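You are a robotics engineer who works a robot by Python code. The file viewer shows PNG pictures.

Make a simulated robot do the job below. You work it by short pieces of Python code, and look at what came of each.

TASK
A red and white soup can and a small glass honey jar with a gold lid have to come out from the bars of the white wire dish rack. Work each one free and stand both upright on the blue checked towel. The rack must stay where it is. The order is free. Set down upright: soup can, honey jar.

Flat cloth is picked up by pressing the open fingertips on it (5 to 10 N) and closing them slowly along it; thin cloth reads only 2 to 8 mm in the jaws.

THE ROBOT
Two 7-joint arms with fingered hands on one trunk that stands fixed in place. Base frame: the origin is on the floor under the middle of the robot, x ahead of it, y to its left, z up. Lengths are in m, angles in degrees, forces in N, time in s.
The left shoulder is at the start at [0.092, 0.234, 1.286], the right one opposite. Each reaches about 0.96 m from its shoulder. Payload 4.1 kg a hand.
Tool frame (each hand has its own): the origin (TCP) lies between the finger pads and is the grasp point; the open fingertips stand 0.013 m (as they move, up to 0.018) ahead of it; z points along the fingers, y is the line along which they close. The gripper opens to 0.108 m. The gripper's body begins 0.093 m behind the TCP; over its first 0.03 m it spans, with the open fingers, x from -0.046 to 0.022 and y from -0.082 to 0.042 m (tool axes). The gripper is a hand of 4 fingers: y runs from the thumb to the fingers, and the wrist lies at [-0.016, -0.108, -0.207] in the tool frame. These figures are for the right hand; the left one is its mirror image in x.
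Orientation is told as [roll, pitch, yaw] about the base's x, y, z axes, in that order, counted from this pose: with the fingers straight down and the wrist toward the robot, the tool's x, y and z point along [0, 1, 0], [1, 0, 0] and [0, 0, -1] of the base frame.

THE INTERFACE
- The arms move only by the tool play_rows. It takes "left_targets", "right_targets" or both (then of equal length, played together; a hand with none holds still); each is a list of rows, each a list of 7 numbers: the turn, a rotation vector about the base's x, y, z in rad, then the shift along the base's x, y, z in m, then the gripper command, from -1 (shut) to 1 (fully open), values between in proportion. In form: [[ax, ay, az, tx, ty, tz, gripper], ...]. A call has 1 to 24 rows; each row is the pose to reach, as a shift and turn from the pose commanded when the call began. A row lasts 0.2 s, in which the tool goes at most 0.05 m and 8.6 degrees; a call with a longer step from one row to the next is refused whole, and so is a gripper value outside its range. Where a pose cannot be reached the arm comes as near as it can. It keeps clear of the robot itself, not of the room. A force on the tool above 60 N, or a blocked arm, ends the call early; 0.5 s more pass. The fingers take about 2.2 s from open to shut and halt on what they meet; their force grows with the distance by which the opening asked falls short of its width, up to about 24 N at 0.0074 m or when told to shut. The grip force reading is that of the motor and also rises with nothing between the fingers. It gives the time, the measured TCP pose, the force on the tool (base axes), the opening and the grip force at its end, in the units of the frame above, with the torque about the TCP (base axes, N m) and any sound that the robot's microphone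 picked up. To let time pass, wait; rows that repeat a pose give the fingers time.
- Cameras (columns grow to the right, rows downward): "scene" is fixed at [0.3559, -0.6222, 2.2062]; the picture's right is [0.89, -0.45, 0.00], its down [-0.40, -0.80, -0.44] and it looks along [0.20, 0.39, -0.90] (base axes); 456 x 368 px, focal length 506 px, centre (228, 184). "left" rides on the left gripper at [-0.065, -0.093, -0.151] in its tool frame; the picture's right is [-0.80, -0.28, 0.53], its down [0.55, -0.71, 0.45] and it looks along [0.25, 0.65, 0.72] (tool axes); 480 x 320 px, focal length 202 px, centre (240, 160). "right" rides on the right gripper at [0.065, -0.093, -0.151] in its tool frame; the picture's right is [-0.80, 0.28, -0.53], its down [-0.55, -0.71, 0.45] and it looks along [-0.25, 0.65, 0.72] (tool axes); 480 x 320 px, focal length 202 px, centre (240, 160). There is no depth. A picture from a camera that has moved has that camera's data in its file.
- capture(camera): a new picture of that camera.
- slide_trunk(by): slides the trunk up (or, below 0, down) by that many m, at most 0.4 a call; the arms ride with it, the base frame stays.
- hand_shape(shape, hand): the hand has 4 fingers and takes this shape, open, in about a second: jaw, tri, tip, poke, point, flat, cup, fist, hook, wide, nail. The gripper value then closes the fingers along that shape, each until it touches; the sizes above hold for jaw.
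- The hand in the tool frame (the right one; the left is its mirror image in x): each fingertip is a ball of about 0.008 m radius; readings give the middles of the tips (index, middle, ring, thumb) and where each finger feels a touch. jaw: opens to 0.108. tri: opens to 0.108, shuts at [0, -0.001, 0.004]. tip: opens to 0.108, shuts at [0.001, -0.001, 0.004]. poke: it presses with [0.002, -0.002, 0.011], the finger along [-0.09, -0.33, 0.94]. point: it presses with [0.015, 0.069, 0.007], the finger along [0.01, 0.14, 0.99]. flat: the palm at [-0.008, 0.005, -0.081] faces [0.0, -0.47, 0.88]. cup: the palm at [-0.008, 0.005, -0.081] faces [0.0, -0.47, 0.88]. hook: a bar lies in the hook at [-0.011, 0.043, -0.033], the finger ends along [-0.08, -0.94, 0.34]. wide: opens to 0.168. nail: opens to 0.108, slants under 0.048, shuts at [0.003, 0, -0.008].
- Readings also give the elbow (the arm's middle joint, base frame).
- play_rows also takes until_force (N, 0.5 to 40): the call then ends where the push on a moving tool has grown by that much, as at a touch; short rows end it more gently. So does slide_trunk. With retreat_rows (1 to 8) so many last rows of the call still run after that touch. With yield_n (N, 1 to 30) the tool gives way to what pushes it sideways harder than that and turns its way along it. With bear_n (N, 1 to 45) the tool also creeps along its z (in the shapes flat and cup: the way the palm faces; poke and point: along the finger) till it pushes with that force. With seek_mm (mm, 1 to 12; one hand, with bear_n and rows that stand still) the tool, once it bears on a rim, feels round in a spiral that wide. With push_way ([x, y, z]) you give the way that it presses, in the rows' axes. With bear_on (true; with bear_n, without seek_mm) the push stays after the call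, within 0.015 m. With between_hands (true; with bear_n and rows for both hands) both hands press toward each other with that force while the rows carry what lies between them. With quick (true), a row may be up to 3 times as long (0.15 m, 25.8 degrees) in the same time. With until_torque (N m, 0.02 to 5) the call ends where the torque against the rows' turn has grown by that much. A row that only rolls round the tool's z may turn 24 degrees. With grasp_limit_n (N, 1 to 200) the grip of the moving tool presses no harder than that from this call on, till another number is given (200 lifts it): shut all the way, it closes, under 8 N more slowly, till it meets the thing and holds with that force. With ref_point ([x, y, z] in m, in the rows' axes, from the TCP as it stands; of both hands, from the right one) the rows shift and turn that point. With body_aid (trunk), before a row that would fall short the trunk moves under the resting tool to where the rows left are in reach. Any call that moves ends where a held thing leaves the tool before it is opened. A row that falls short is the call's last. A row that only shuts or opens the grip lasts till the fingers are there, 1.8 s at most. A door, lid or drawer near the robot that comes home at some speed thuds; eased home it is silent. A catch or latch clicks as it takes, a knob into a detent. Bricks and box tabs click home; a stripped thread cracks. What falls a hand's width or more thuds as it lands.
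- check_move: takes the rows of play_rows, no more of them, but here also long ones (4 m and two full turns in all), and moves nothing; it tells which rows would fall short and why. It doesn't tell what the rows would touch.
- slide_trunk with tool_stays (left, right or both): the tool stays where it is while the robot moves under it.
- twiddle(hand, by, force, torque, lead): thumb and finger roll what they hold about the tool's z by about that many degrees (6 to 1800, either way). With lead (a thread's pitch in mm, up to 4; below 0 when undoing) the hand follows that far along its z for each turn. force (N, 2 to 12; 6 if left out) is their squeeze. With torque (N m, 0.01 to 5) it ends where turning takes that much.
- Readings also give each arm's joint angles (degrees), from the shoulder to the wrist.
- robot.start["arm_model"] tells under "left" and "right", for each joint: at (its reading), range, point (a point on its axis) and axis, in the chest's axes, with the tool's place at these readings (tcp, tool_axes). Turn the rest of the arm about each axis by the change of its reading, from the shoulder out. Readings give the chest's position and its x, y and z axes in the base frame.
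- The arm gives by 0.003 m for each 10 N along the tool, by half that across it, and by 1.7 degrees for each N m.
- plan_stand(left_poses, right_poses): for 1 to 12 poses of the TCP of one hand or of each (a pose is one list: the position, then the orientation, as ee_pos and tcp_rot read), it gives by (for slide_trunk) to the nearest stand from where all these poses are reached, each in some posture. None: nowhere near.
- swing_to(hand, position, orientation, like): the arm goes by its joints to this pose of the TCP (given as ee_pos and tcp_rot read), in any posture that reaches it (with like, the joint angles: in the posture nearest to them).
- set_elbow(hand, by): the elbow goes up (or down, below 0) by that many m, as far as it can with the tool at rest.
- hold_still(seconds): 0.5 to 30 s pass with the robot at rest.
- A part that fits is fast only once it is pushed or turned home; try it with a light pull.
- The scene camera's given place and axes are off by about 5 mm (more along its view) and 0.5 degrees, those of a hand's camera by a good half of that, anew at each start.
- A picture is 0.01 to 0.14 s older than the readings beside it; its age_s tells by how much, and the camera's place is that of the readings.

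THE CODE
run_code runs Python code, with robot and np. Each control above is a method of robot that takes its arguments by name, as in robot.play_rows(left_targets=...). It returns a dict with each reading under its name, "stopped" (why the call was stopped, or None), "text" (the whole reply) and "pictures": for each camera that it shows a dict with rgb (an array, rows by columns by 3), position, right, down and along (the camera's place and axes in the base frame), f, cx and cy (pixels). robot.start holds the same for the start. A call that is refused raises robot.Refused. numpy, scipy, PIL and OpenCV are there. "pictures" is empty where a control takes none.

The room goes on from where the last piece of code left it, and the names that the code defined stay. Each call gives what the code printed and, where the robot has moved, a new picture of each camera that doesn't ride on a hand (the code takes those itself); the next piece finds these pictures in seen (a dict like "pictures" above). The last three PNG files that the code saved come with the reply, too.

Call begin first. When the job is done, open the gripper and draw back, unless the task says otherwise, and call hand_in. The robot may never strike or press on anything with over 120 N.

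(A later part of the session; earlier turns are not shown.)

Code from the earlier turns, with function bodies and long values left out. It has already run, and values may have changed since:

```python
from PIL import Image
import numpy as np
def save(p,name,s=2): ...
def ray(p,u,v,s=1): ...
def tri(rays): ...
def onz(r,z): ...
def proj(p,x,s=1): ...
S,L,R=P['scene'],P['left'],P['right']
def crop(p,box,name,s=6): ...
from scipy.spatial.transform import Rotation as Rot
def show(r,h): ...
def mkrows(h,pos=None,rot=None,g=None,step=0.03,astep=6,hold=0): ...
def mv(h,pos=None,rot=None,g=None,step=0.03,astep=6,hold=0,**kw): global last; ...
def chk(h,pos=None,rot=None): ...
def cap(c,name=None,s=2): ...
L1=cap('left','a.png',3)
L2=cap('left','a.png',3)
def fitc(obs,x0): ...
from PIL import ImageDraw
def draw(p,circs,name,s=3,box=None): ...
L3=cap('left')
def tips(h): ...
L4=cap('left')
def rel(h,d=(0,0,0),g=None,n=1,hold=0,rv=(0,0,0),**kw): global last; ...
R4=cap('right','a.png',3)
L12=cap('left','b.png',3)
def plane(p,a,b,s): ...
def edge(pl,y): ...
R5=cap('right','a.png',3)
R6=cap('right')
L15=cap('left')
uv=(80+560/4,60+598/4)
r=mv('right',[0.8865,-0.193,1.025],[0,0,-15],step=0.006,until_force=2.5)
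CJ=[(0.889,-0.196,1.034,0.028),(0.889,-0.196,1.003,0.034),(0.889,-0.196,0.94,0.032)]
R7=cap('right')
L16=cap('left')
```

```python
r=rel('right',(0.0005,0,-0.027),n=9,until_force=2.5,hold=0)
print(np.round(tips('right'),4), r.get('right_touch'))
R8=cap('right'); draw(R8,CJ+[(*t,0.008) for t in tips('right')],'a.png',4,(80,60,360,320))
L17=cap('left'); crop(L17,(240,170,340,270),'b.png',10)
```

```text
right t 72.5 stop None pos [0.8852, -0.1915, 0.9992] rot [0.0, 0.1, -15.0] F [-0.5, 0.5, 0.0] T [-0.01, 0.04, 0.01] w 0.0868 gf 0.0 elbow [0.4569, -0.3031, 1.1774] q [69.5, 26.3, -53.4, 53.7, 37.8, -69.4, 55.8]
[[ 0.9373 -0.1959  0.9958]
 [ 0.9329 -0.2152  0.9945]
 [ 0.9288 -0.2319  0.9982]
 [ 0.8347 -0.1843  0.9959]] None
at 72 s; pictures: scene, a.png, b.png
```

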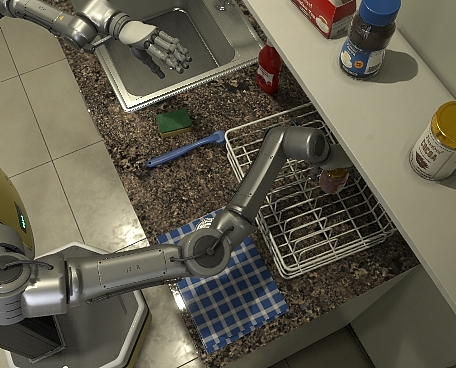

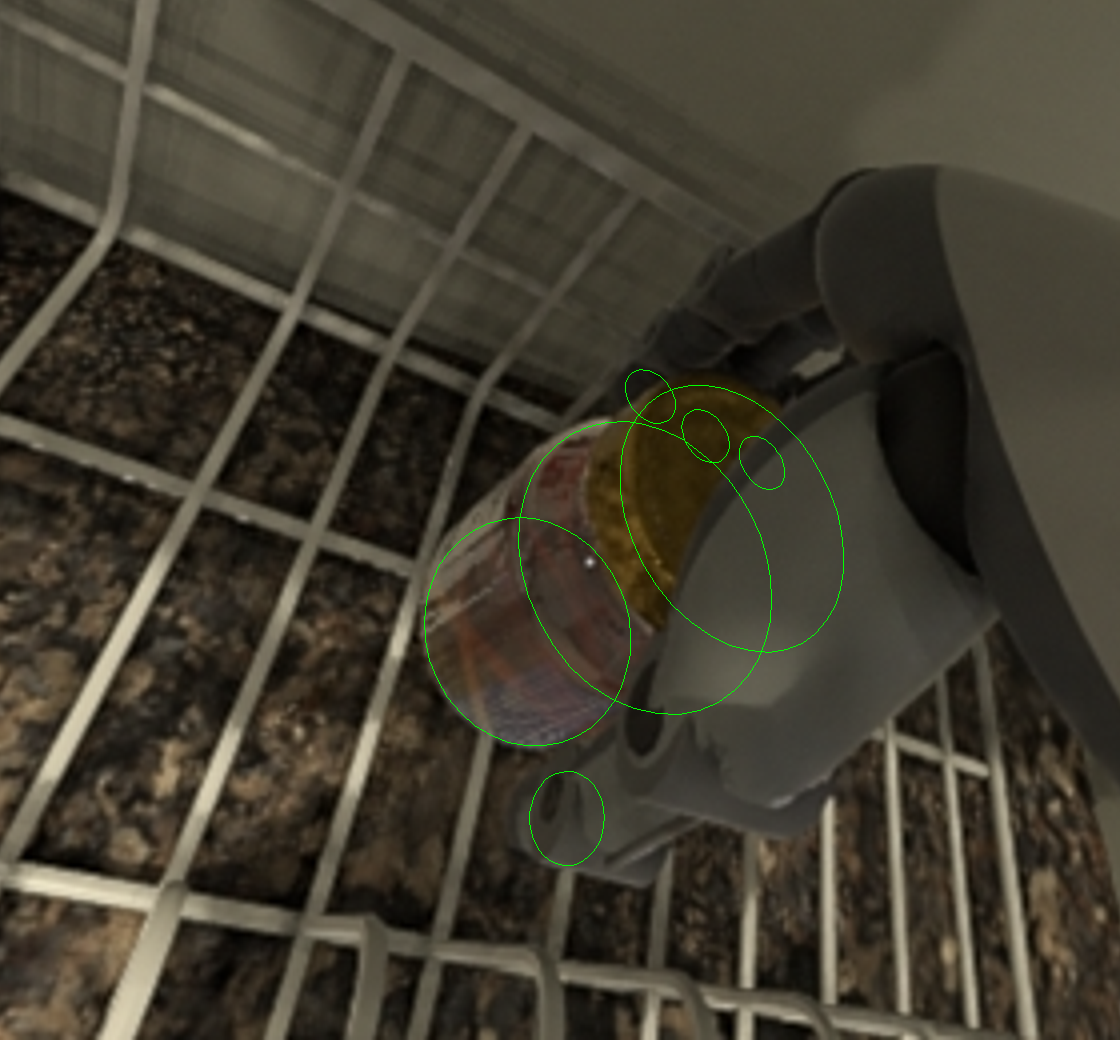

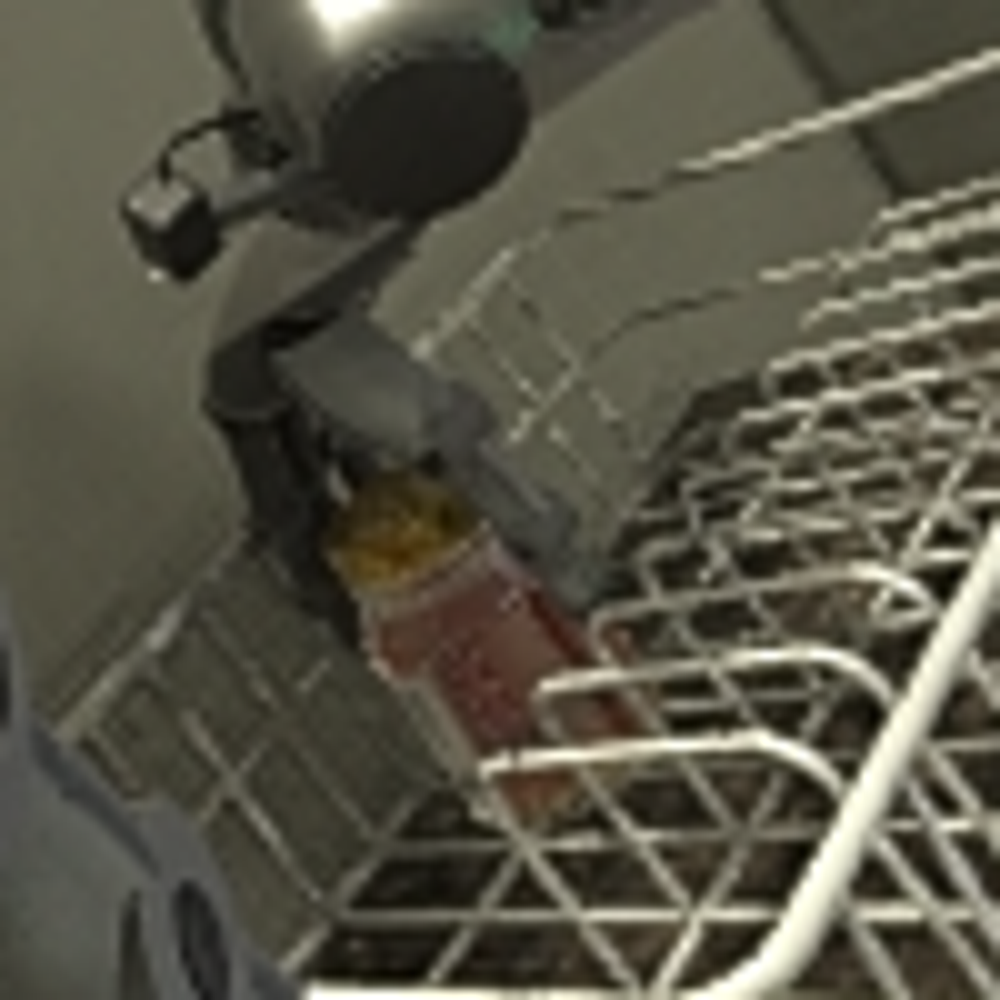

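```python
r=rel('right',(0.002,0,0))
r=rel('right',g=-1,hold=2,grasp_limit_n=6)
print(r.get('right_touch'),r['right_fingertips'],r.get('right_mean force'))
r=rel('right',g=-1,hold=3,grasp_limit_n=22)
print(r.get('right_touch'),r['right_fingertips'],r.get('right_mean force'))
R9=cap('right'); draw(R9,CJ+[(*t,0.008) for t in tips('right')],'a.png',4,(80,60,360,320))
L18=cap('left'); crop(L18,(240,170,340,270),'b.png',10)
```

```text
right t 72.9 stop None pos [0.8883, -0.1922, 0.9982] rot [-0.1, 0.2, -15.0] F [-0.1, -0.4, -0.6] T [-0.01, 0.05, 0.03] w 0.0868 gf 0.0 elbow [0.4564, -0.3016, 1.1764] q [69.9, 25.9, -53.4, 52.5, 38.0, -68.9, 55.3]
right t 75.2 stop None pos [0.8893, -0.1935, 0.9994] rot [0.0, 0.1, -15.5] F [0.2, 0.4, 0.4] T [-0.01, 0.0, 0.04] w 0.0637 gf 6.2 elbow [0.4562, -0.2984, 1.1778] q [70.1, 25.6, -53.5, 52.0, 37.9, -69.0, 55.6]
[[0.006, 0.0348, 0.0054], [-0.0093, 0.0381, 0.0042], [-0.0237, 0.0343, 0.0019], [-0.0041, -0.028, 0.0033]] [[0.0089, 0.0404, 0.0053], [-0.0098, 0.0442, 0.0042], [-0.0283, 0.0393, 0.0], [-0.0033, -0.0364, 0.0036]] [0.19, -0.07, 0.2]
right t 76.5 stop None pos [0.8893, -0.1936, 0.9991] rot [0.0, 0.1, -15.6] F [-0.7, 1.4, 0.6] T [-0.03, 0.02, -0.03] w 0.0574 gf 22.1 elbow [0.4562, -0.2984, 1.1778] q [70.1, 25.6, -53.5, 52.0, 37.8, -69.0, 55.7]
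[[0.0064, 0.0336, 0.0038], [-0.0098, 0.0373, 0.0043], [-0.025, 0.034, 0.0018], [-0.0039, -0.0296, 0.0031]] [[0.0093, 0.0384, 0.0042], [-0.0098, 0.0442, 0.0042], [-0.028, 0.038, 0.0004], [-0.0033, -0.034, 0.0041]] [-0.67, 0.34, 0.17]
at 77 s; pictures: scene, a.png, b.png
```

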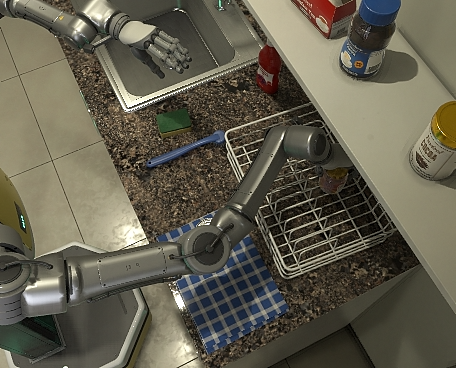

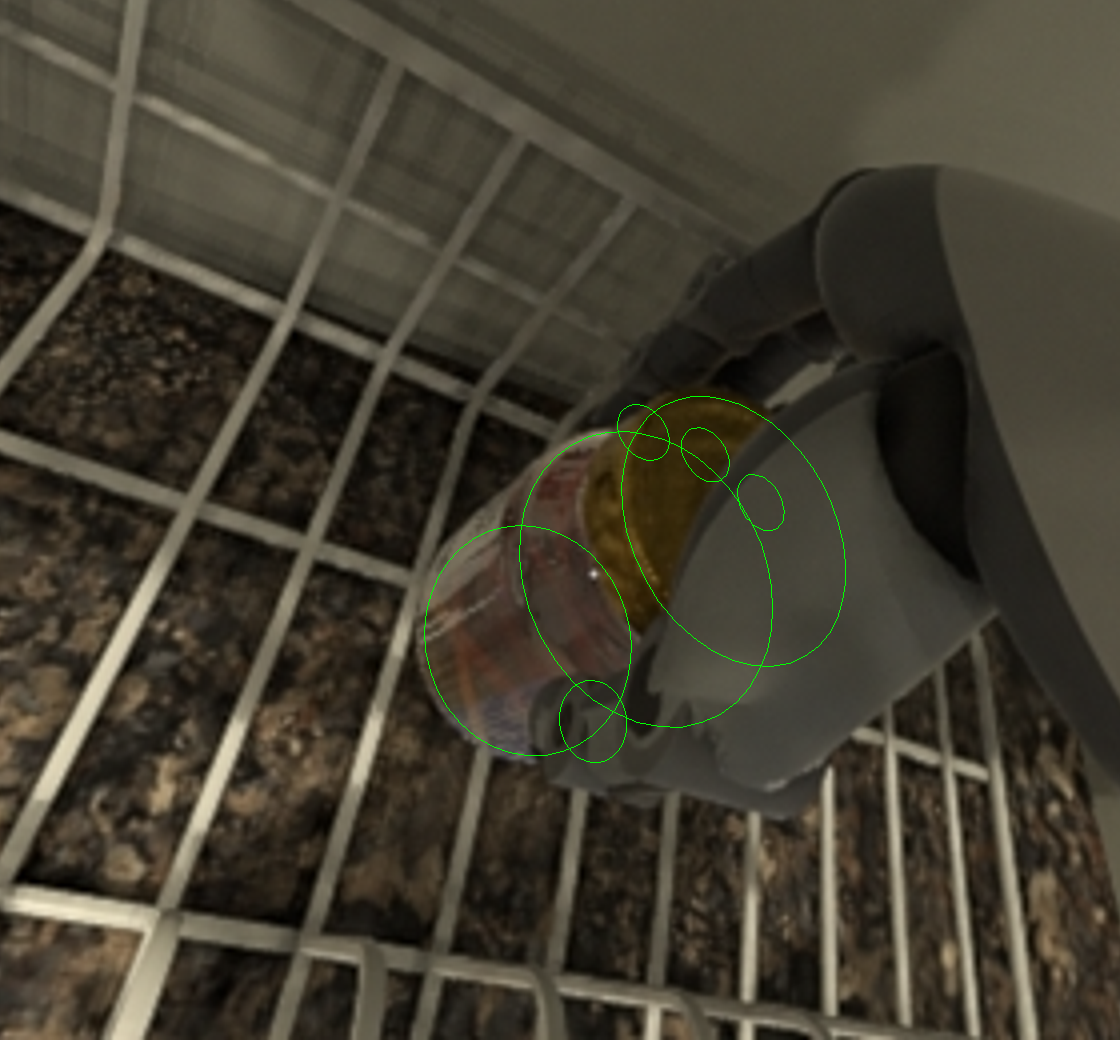

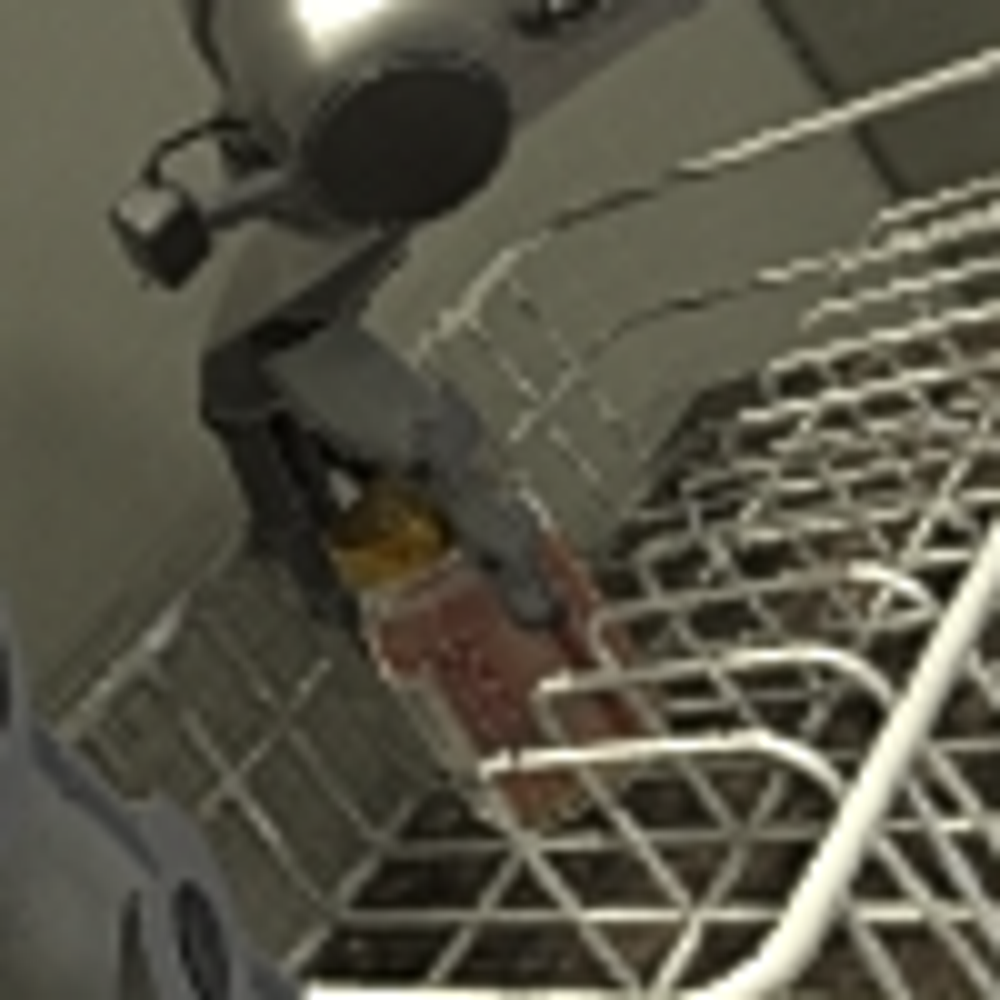

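```python
r=rel('right',(-0.003,0,0.02),n=5,hold=3,until_force=8)
print(r.get('right_touch'),r.get('right_mean force'))
if r['stopped'] is None:
    r=mv('right',[0.868,-0.195,1.065],step=0.008,hold=3,until_force=4)
    print(r.get('right_touch'),r.get('right_mean force'))
R10=cap('right','a.png',2)
L19=cap('left'); crop(L19,(200,60,400,280),'b.png',5)
for uv in [(255,123.6),(248,127)]:
    o,d=ray(L15,*uv); print(uv,[(o+d*(y-o[1])/d[1]).round(3) for y in (-0.18,-0.21,-0.24)])
```

```text
right t 78.6 stop None pos [0.8858, -0.1925, 1.0185] rot [0.2, 0.2, -15.5] F [0.0, -0.3, -4.5] T [0.12, 0.02, 0.05] w 0.0439 gf 21.8 elbow [0.4582, -0.3089, 1.1896] q [71.2, 27.5, -54.1, 55.0, 39.6, -71.1, 56.4]
[[0.0053, 0.0268, 0.006], [-0.0088, 0.0342, 0.0056], [-0.027, 0.0308, -0.0018], [-0.0036, -0.0224, 0.0024]] [-0.09, 0.26, -4.38]
right t 81.7 stop None pos [0.8688, -0.1943, 1.064] rot [-0.3, -0.1, -15.5] F [0.4, -0.4, -5.6] T [0.09, -0.01, -0.01] w 0.0436 gf 22.6 elbow [0.4533, -0.3321, 1.2023] q [71.7, 31.2, -51.7, 64.0, 39.7, -78.4, 57.6]
[[0.0055, 0.0246, 0.0043], [-0.0089, 0.0326, 0.0068], [-0.0259, 0.0318, -0.0016], [-0.0029, -0.0218, 0.003]] [-0.12, 0.05, -5.45]
(255, 123.6) [array([ 0.745, -0.18 ,  1.31 ]), array([ 0.766, -0.21 ,  1.315]), array([ 0.787, -0.24 ,  1.32 ])]
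(248, 127) [array([ 0.77 , -0.18 ,  1.315]), array([ 0.793, -0.21 ,  1.32 ]), array([ 0.816, -0.24 ,  1.326])]
at 82 s; pictures: scene, a.png, b.png
```

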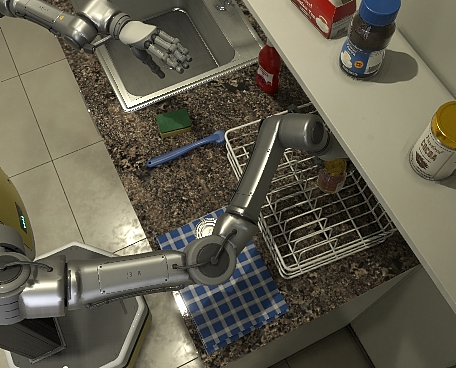

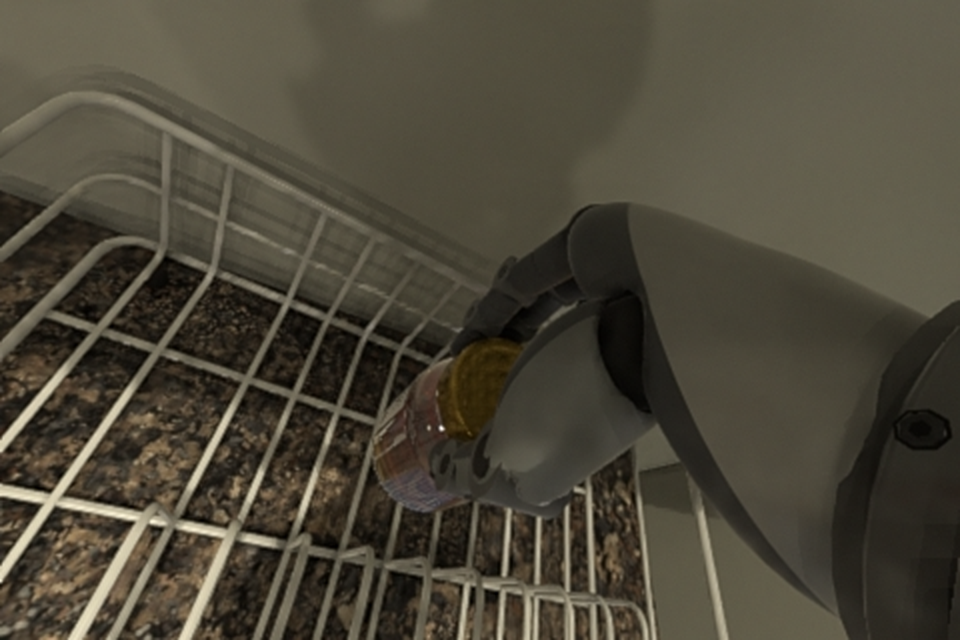

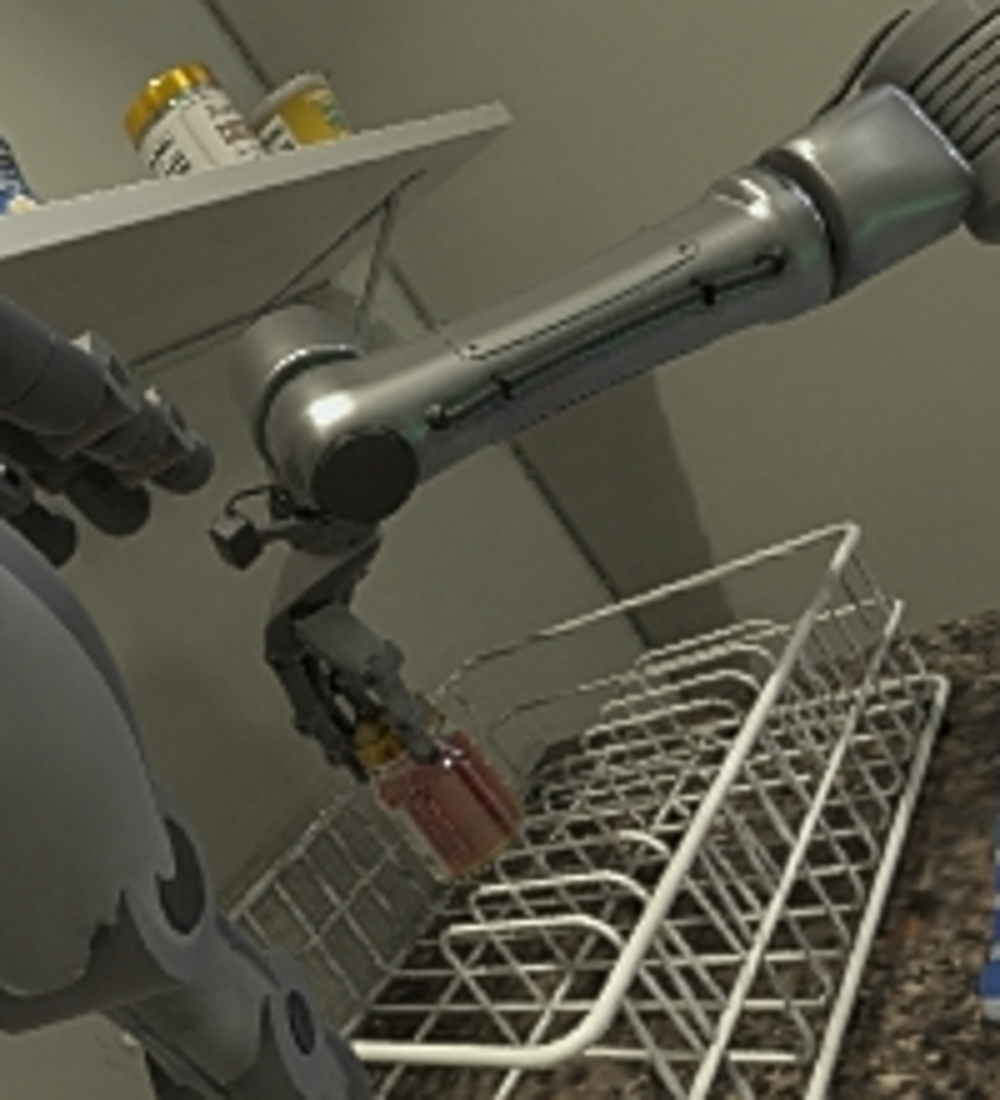

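```python
r=robot.hold_still(seconds=2); last=r; show(r,'right'); print(r.get('right_touch'),r['right_fingertips'],r.get('right_mean force'))
R11=cap('right'); L20=cap('left')
def circ3(c,ax,r_):
    ax=np.array(ax)/np.linalg.norm(ax); u=np.cross(ax,[0,1,0]);u/=np.linalg.norm(u);v=np.cross(ax,u)
    return [np.array(c)+r_*(u*np.cos(a)+v*np.sin(a)) for a in np.linspace(0,2*np.pi,40)]
def drawjar(p,top,ax,name,s,box,off=(0,0)):
    im=Image.fromarray(p['rgb']); im=im.resize((im.width*s,im.height*s),Image.BICUBIC); D=ImageDraw.Draw(im)
    ax=np.array(ax)/np.linalg.norm(ax)
    for d,r_ in [(0,0.028),(0.031,0.034),(0.094,0.032)]:
        D.line([tuple(proj(p,q,s)+np.array(off)*s) for q in circ3(np.array(top)-ax*d,ax,r_)],fill=(0,255,0))
    im.crop([b*s for b in box]).save(name)
drawjar(R11,[0.87,-0.199,1.08],[0,0,1],'a.png',8,(170,150,290,270))
drawjar(L20,[0.87,-0.199,1.08],[0,0,1],'b.png',12,(250,180,330,260))
drawjar(L17,[0.889,-0.196,1.034],[0,0,1],'c.png',12,(250,190,330,270))
```

```text
right t 83.7 stop None pos [0.8688, -0.1944, 1.0639] rot [-0.3, -0.2, -15.5] F [0.4, -0.5, -5.3] T [0.07, -0.03, -0.01] w 0.0437 gf 22.0 elbow [0.4533, -0.3321, 1.2023] q [71.6, 31.2, -51.7, 64.0, 39.7, -78.4, 57.6]
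[[0.0061, 0.0245, 0.0043], [-0.0092, 0.0325, 0.0058], [-0.0247, 0.0312, -0.0021], [-0.0031, -0.0214, 0.002]] [[0.0091, 0.028, 0.0042], [-0.0086, 0.0386, 0.0041], [-0.0271, 0.034, 0.0], [-0.0023, -0.0264, 0.0024]] [0.04, 0.05, -5.51]
at 84 s; pictures: scene, a.png, b.png, c.png
```

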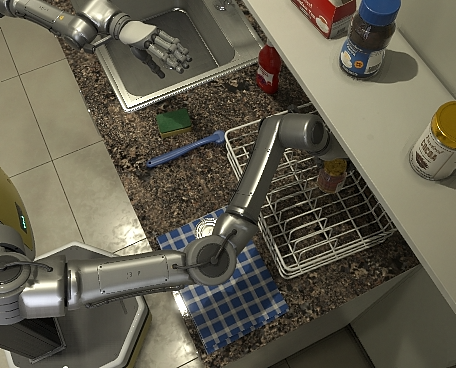

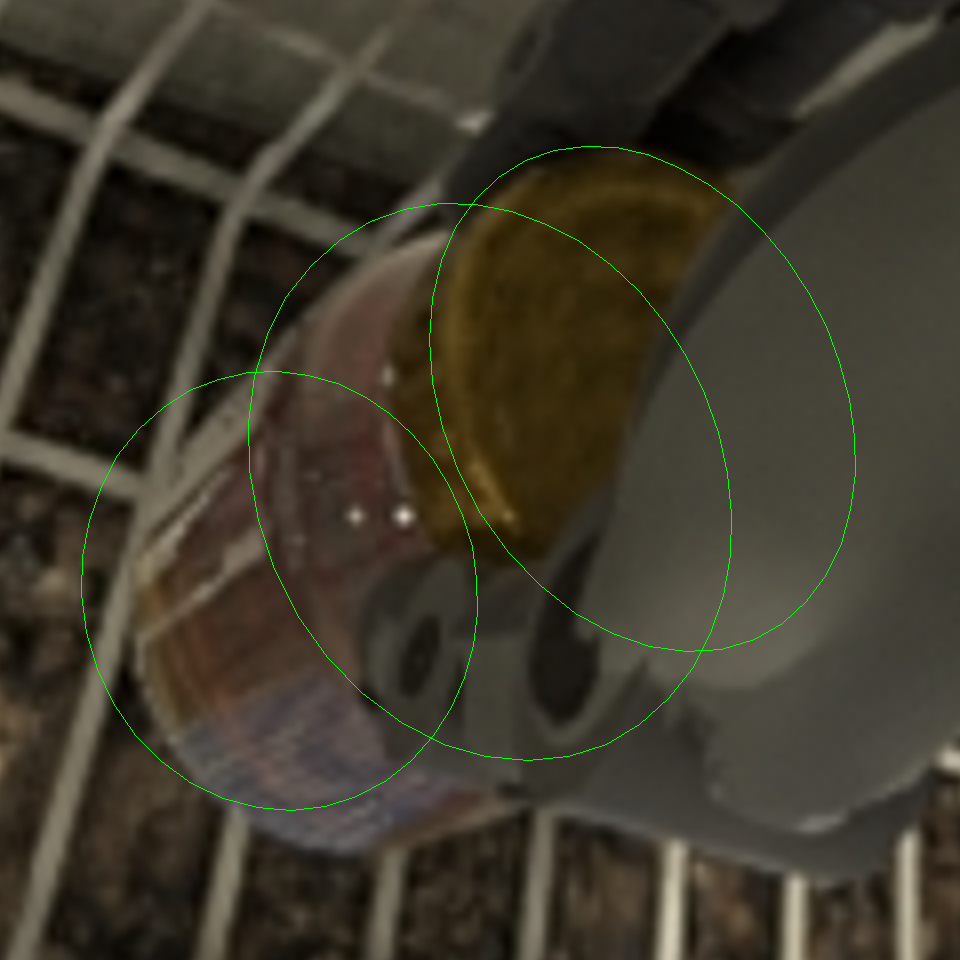

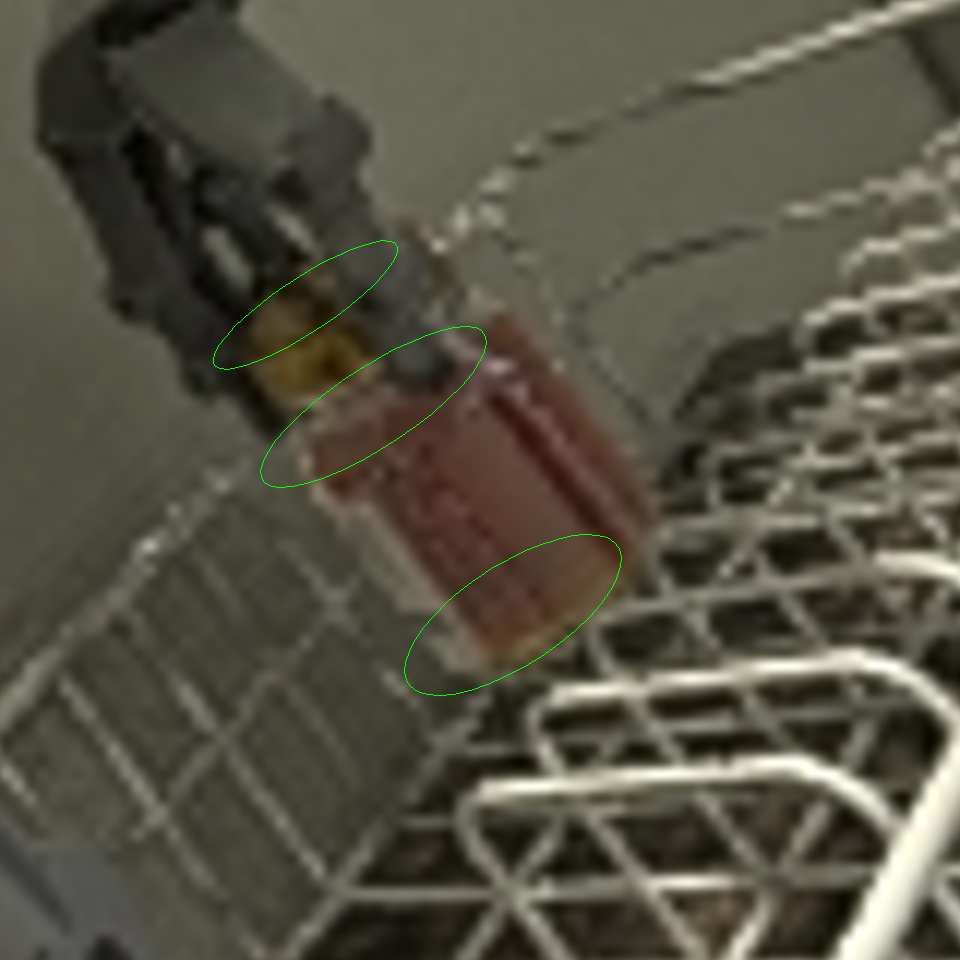

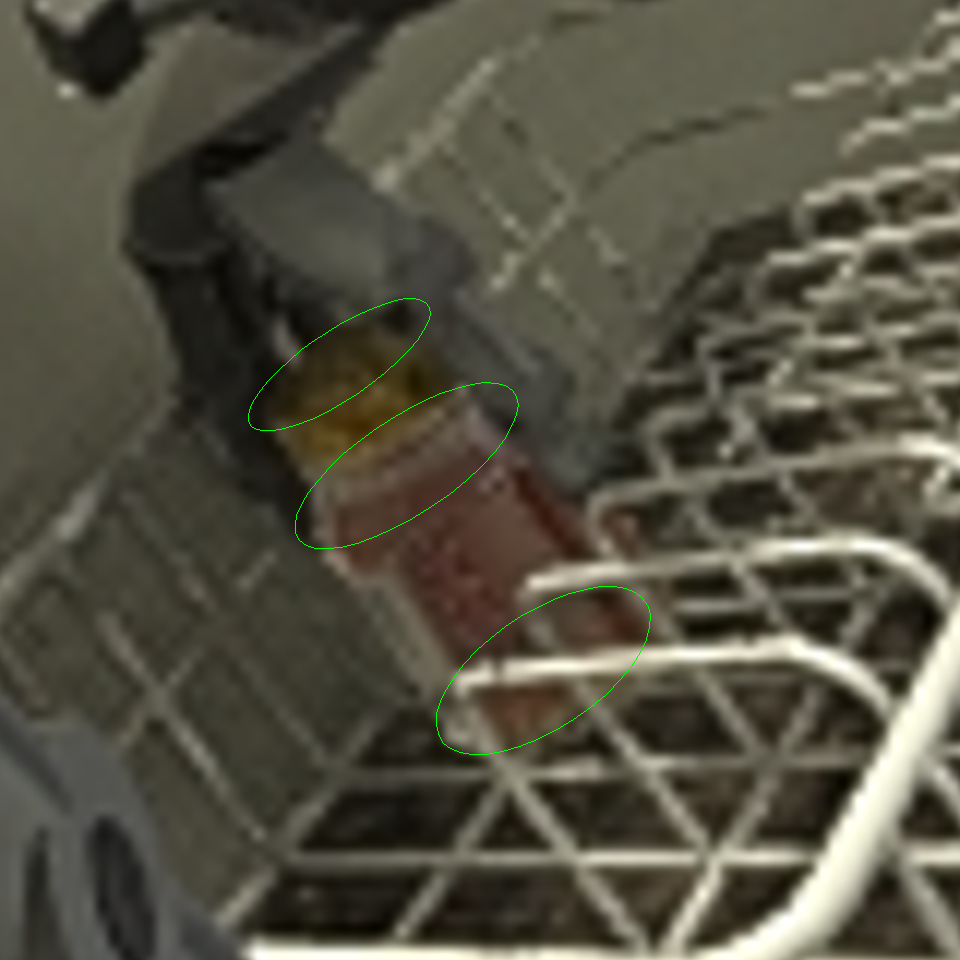

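```python
print('div top',tri([ray(L3,288.25,176.75),ray(L4,270.75,158.75),ray(R5,314,381,3),ray(L20,289.2,246.2)]))
print('div top',tri([ray(R5,314,381,3),ray(L20,289.2,246.2)]),tri([ray(L4,270.75,158.75),ray(L20,289.2,246.2)]))
for y in (-0.1,-0.2,-0.3):
    print('lower',edge([plane(L20,(200,60+258/5),(200+512/5,60+122/5),1),plane(L,(0,165),(140,0),2)],y), edge([plane(L20,(200,60+258/5),(200+512/5,60+122/5),1),plane(L12,(0,372),(815,40),3)],y))
    print('upper',edge([plane(L20,(200,60+216/5),(200+500/5,60+101/5),1),plane(S,(742,0),(1368,895),3)],y))
n,c=plane(L20,(200,60+258/5),(200+512/5,60+122/5),1)
print([(x,round((c-n[0]*x-n[1]*-0.2)/n[2],4)) for x in (0.75,0.76,0.77)])
```

```text
div top (array([ 0.8127, -0.0963,  1.0046]), [0.0021, 0.0018, 0.0038, 0.002])
div top (array([ 0.8107, -0.0937,  1.0053]), [0.0017, 0.0017]) (array([ 0.8144, -0.0979,  1.0024]), [0.0011, 0.0011])
lower [0.7485 1.3819] [0.815  1.4139]
upper [0.765 1.41 ]
lower [0.7441 1.3794] [0.8202 1.416 ]
upper [0.7646 1.4098]
lower [0.7397 1.3769] [0.8253 1.4181]
upper [0.7643 1.4096]
[(0.75, np.float64(1.3822)), (0.76, np.float64(1.3871)), (0.77, np.float64(1.3919))]
at 84 s; pictures: none, as the robot has not moved
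```

```python
r=mv('right',[0.862,-0.197,1.104],step=0.008,until_force=4)
if r['stopped'] is None:
    r=mv('right',[0.775,-0.21,1.108],step=0.01,until_force=4)
L21=cap('left'); crop(L21,(200,60,400,280),'b.png',5)
if r['stopped'] is None:
    r=mv('right',[0.735,-0.225,1.16],step=0.01,until_force=4,hold=2)
print(r.get('right_touch'),r.get('right_mean force'))
R12=cap('right','a.png',2)
L22=cap('left'); crop(L22,(200,60,400,280),'c.png',5)
```

```text
right t 85.8 stop None pos [0.8608, -0.1991, 1.1035] rot [-0.3, -0.1, -15.5] F [0.3, 0.0, -5.5] T [0.14, 0.02, 0.0] w 0.0437 gf 22.1 elbow [0.4577, -0.335, 1.2169] q [73.5, 33.0, -49.7, 66.9, 41.0, -82.5, 56.8]
right t 89.9 stop None pos [0.776, -0.2092, 1.1087] rot [-0.3, -0.1, -15.5] F [-0.5, -0.4, -4.5] T [0.08, 0.04, 0.0] w 0.0434 gf 21.6 elbow [0.4244, -0.4099, 1.1929] q [65.7, 42.0, -46.4, 92.9, 41.3, -93.9, 65.7]
right t 93.5 stop None pos [0.7351, -0.2246, 1.1598] rot [-0.3, -0.1, -15.5] F [0.2, 0.3, -4.7] T [0.12, -0.01, -0.03] w 0.0434 gf 22.5 elbow [0.4137, -0.4321, 1.2125] q [66.1, 46.7, -42.2, 102.3, 45.6, -101.1, 67.3]
[[0.0066, 0.0261, 0.0038], [-0.0092, 0.0329, 0.0062], [-0.0249, 0.0307, -0.0034], [-0.0032, -0.0213, 0.0012]] [0.05, 0.02, -4.96]
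at 94 s; pictures: scene, b.png, a.png, c.png
```

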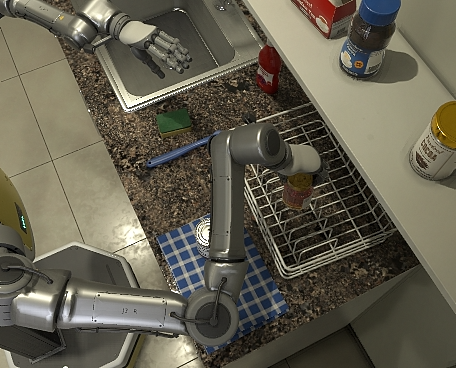

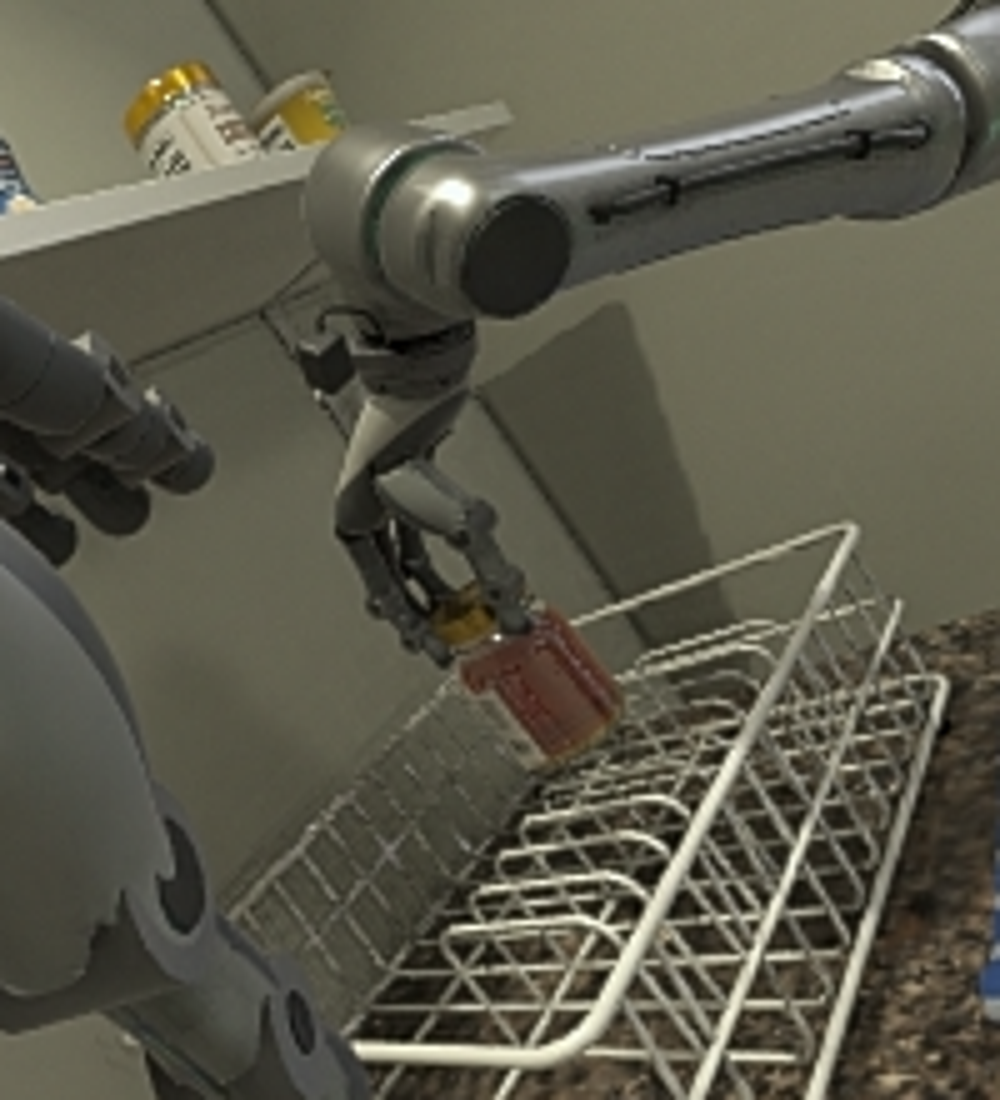

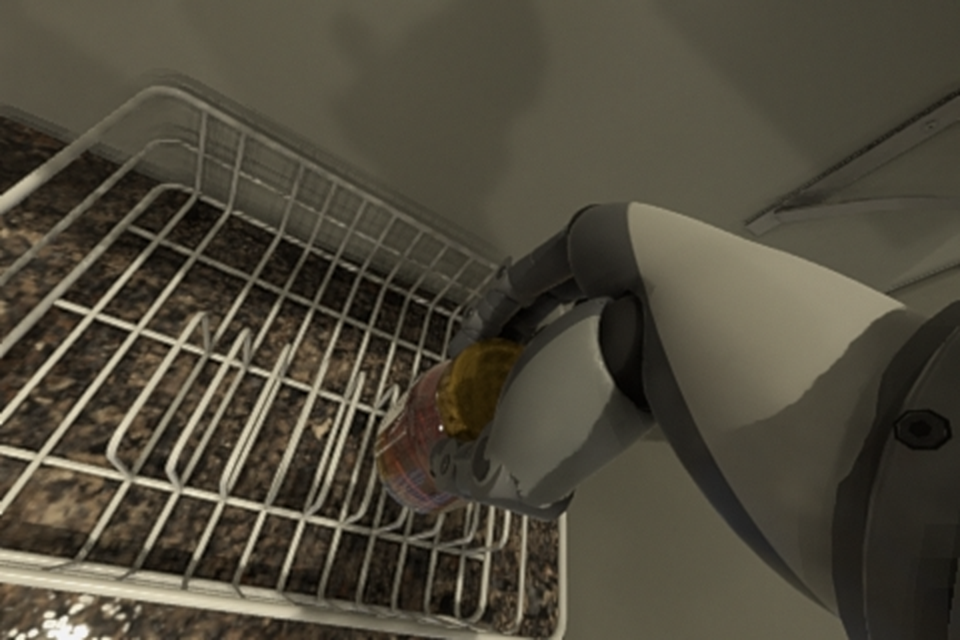

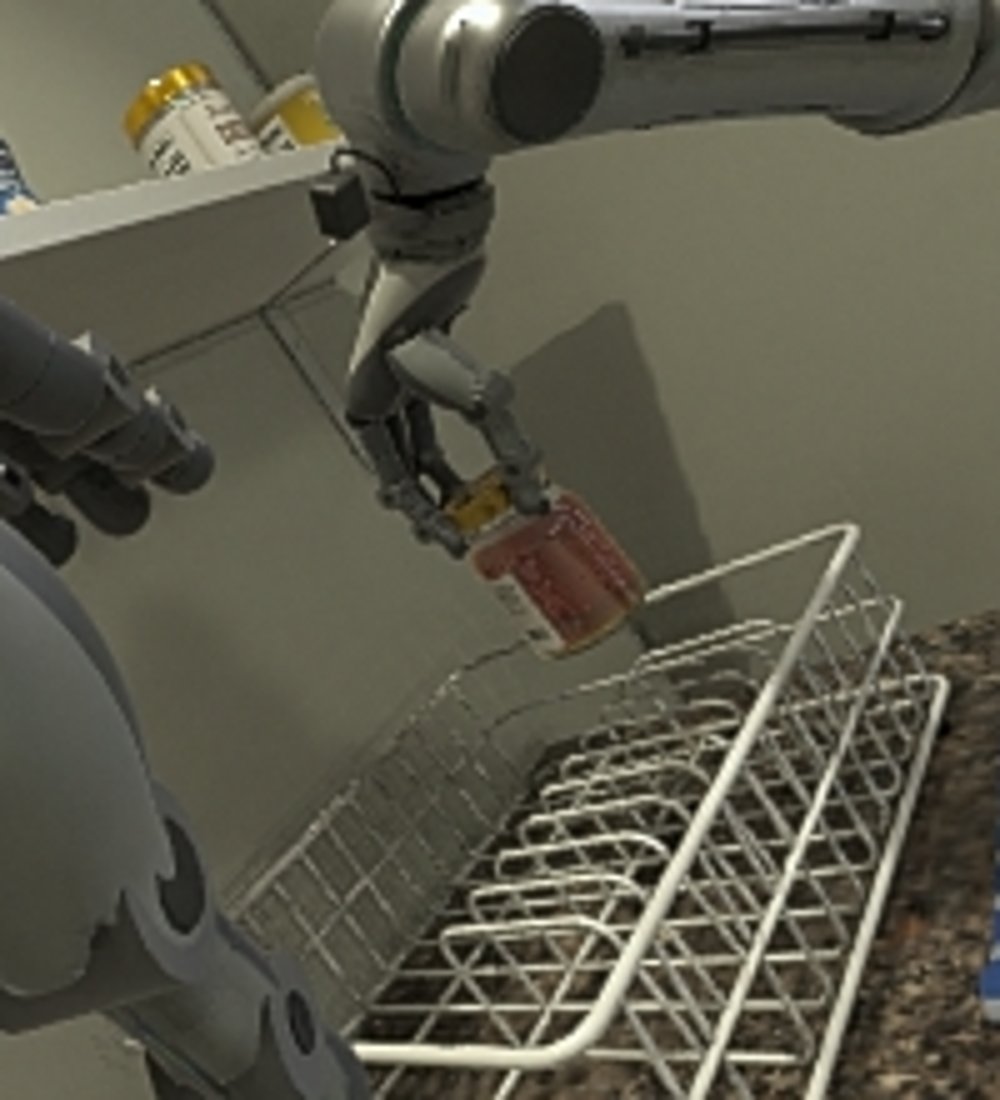

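```python
chk('right',[0.525,-0.34,1.15],[0,0,10])
r=mv('right',[0.525,-0.34,1.15],[0,0,10],step=0.012,astep=2)
chk('right',[0.525,-0.34,1.0],[0,0,10])
if r['stopped'] is None:
    r=mv('right',[0.525,-0.34,1.04],[0,0,10],step=0.01,hold=3)
print(r.get('right_touch'),r.get('right_mean force'))
R13=cap('right','a.png',2)
Rh=Rot.from_euler('xyz',last['right_tcp_rot'],degrees=True)
p0=np.array(last['right_ee_pos'])
top=p0+Rh.apply([0.003,-0.005,0.016]); ax=Rh.apply([0.07,0.11,1])
drawjar(R13,top,ax,'b.png',8,(170,150,290,270))
L23=cap('left','c.png',2)
```

```text
every row is in reach
right fingertips at the last pose, as now bent (base frame): [[0.55, -0.325, 1.147], [0.564, -0.341, 1.147], [0.563, -0.36, 1.151], [0.5, -0.346, 1.149]]
right t 98.8 stop None pos [0.5241, -0.3404, 1.1503] rot [0.2, 0.4, 10.0] F [0.2, 0.6, -5.8] T [0.08, 0.05, 0.0] w 0.0431 gf 22.0 elbow [0.1994, -0.6021, 1.2234] q [29.5, 79.1, -9.5, 138.8, 70.9, -84.2, 49.4]
every row is in reach
right fingertips at the last pose, as now bent (base frame): [[0.55, -0.325, 0.997], [0.565, -0.342, 0.997], [0.564, -0.359, 1.001], [0.502, -0.346, 0.999]]
right t 102.3 stop None pos [0.5253, -0.3393, 1.0399] rot [0.0, -0.2, 10.2] F [-0.1, 0.0, -5.4] T [0.06, 0.03, 0.01] w 0.0432 gf 21.8 elbow [0.1714, -0.5944, 1.1558] q [17.1, 72.2, -17.2, 138.8, 51.5, -76.6, 48.0]
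[[0.0089, 0.0239, -0.0004], [-0.0093, 0.0323, 0.0058], [-0.0248, 0.0309, -0.0025], [-0.0033, -0.0219, 0.0005]] [-0.22, -0.1, -5.54]
at 102 s; pictures: scene, a.png, b.png, c.png
```

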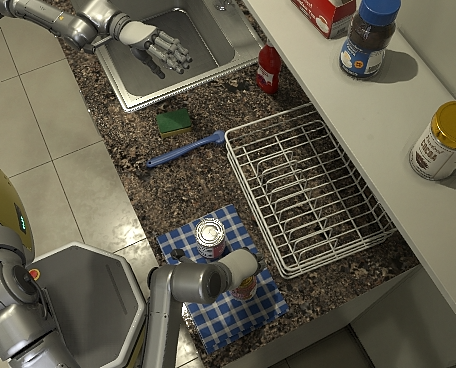

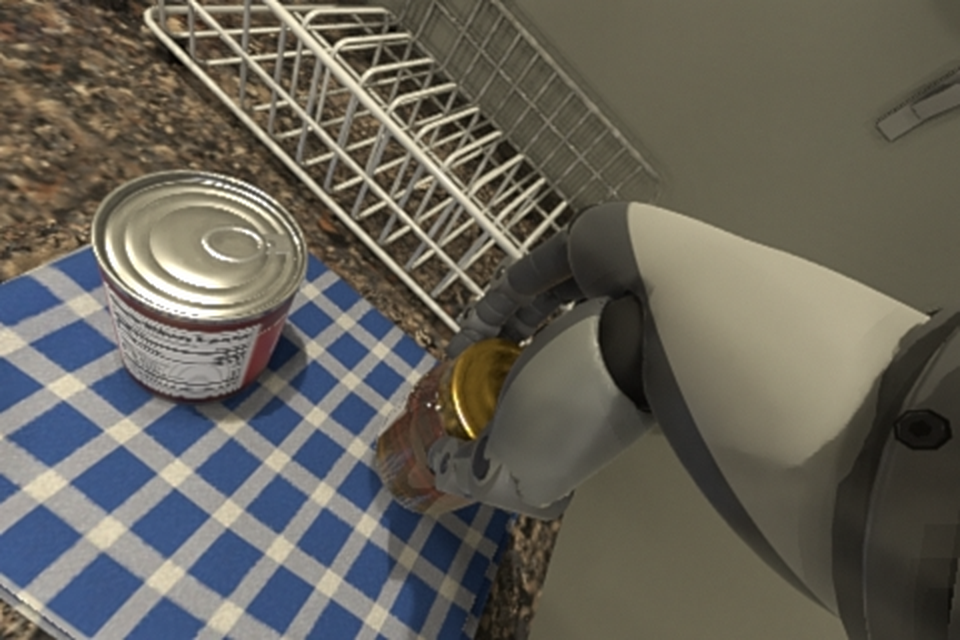

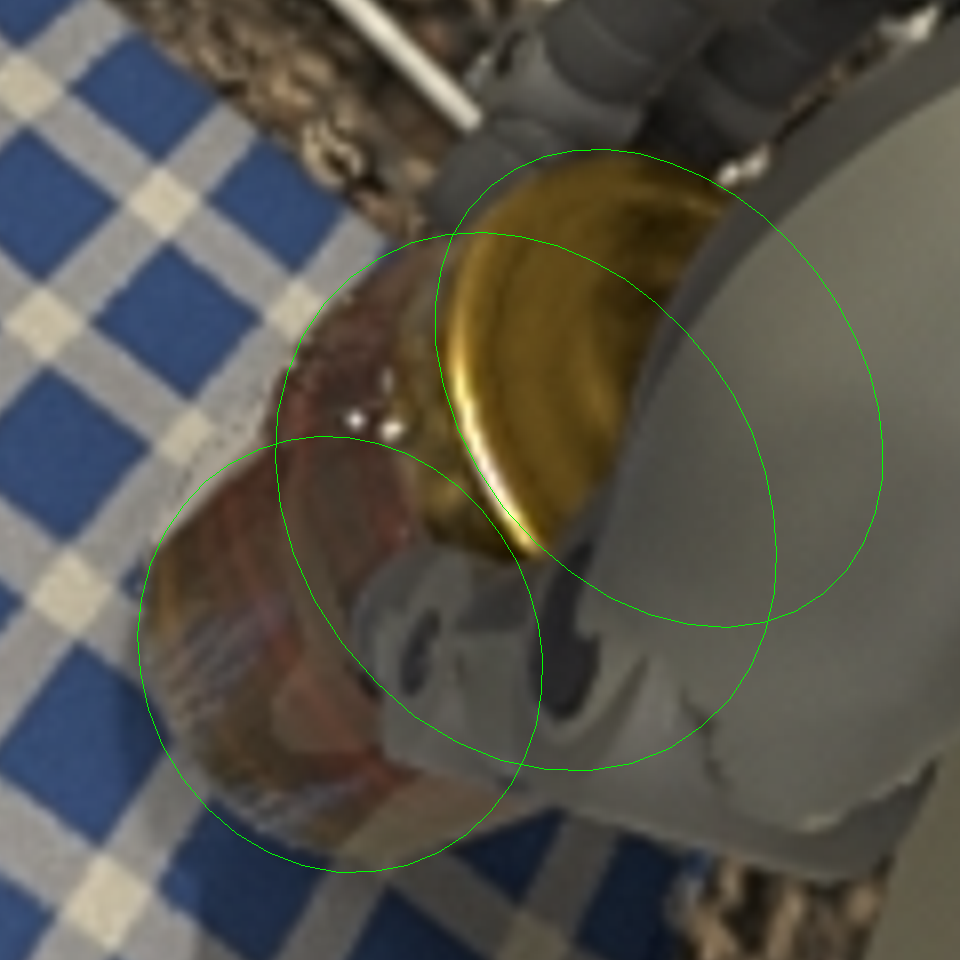

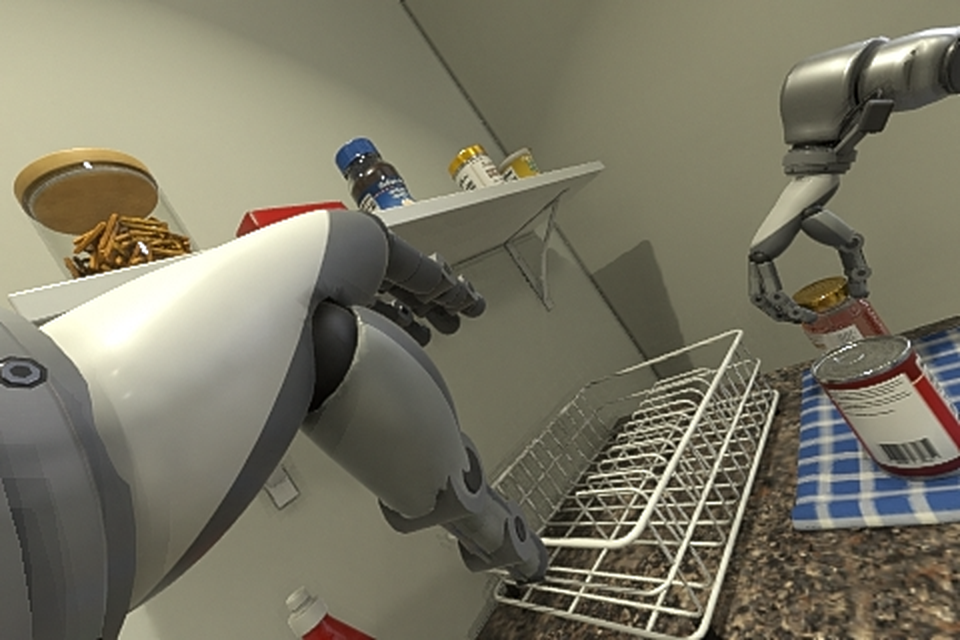

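```python
ax=Rh.apply([0.06,0.10,1]); ax/=np.linalg.norm(ax)
c=np.cross(ax,[0,0,1]); rv=c/np.linalg.norm(c)*np.arcsin(np.linalg.norm(c)); print(np.degrees(rv))
r=rel('right',(-0.004,0,-0.012),n=5,rv=rv,until_force=4)
if r['stopped'] is None:
    r=rel('right',(0,0,-0.044),n=22,until_force=4.5)
r=robot.hold_still(seconds=0.6); last=r; show(r,'right'); print(r.get('right_mean force'),r['right_touch'])
R14=cap('right','a.png',2)
```

```text
[ 6.18402453 -2.16202256  0.        ]
right t 103.8 stop None pos [0.521, -0.3391, 1.0291] rot [5.7, -3.4, 9.8] F [-0.6, -1.2, -3.4] T [0.06, 0.05, 0.03] w 0.0432 gf 22.4 elbow [0.1419, -0.5965, 1.1406] q [9.4, 71.1, -12.0, 138.4, 51.2, -69.0, 46.9]
right t 108.0 stop stopped in row 19 (right hand): the force on the tool changed by as much as was asked; the commanded pose now lies on the row's line, as far along as the tool got pos [0.5224, -0.338, 0.9968] rot [5.6, -3.5, 9.9] F [0.2, 0.2, -3.7] T [0.03, 0.05, 0.02] w 0.0433 gf 22.1 elbow [0.1381, -0.5868, 1.1172] q [7.4, 68.3, -14.7, 136.9, 46.4, -67.1, 45.7]
right t 108.7 stop None pos [0.5224, -0.3384, 0.9968] rot [5.6, -3.5, 9.9] F [0.6, 0.8, -3.3] T [0.01, 0.07, 0.04] w 0.0433 gf 22.0 elbow [0.1373, -0.5879, 1.1208] q [7.3, 68.4, -14.6, 136.8, 46.4, -67.0, 45.6]
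[0.85, 0.23, -3.65] [[0.0076, 0.0248, -0.0002], [-0.0097, 0.0324, 0.0054], [-0.025, 0.0318, -0.0026], [-0.0027, -0.0224, -0.0006]]
at 109 s; pictures: scene, a.png
```

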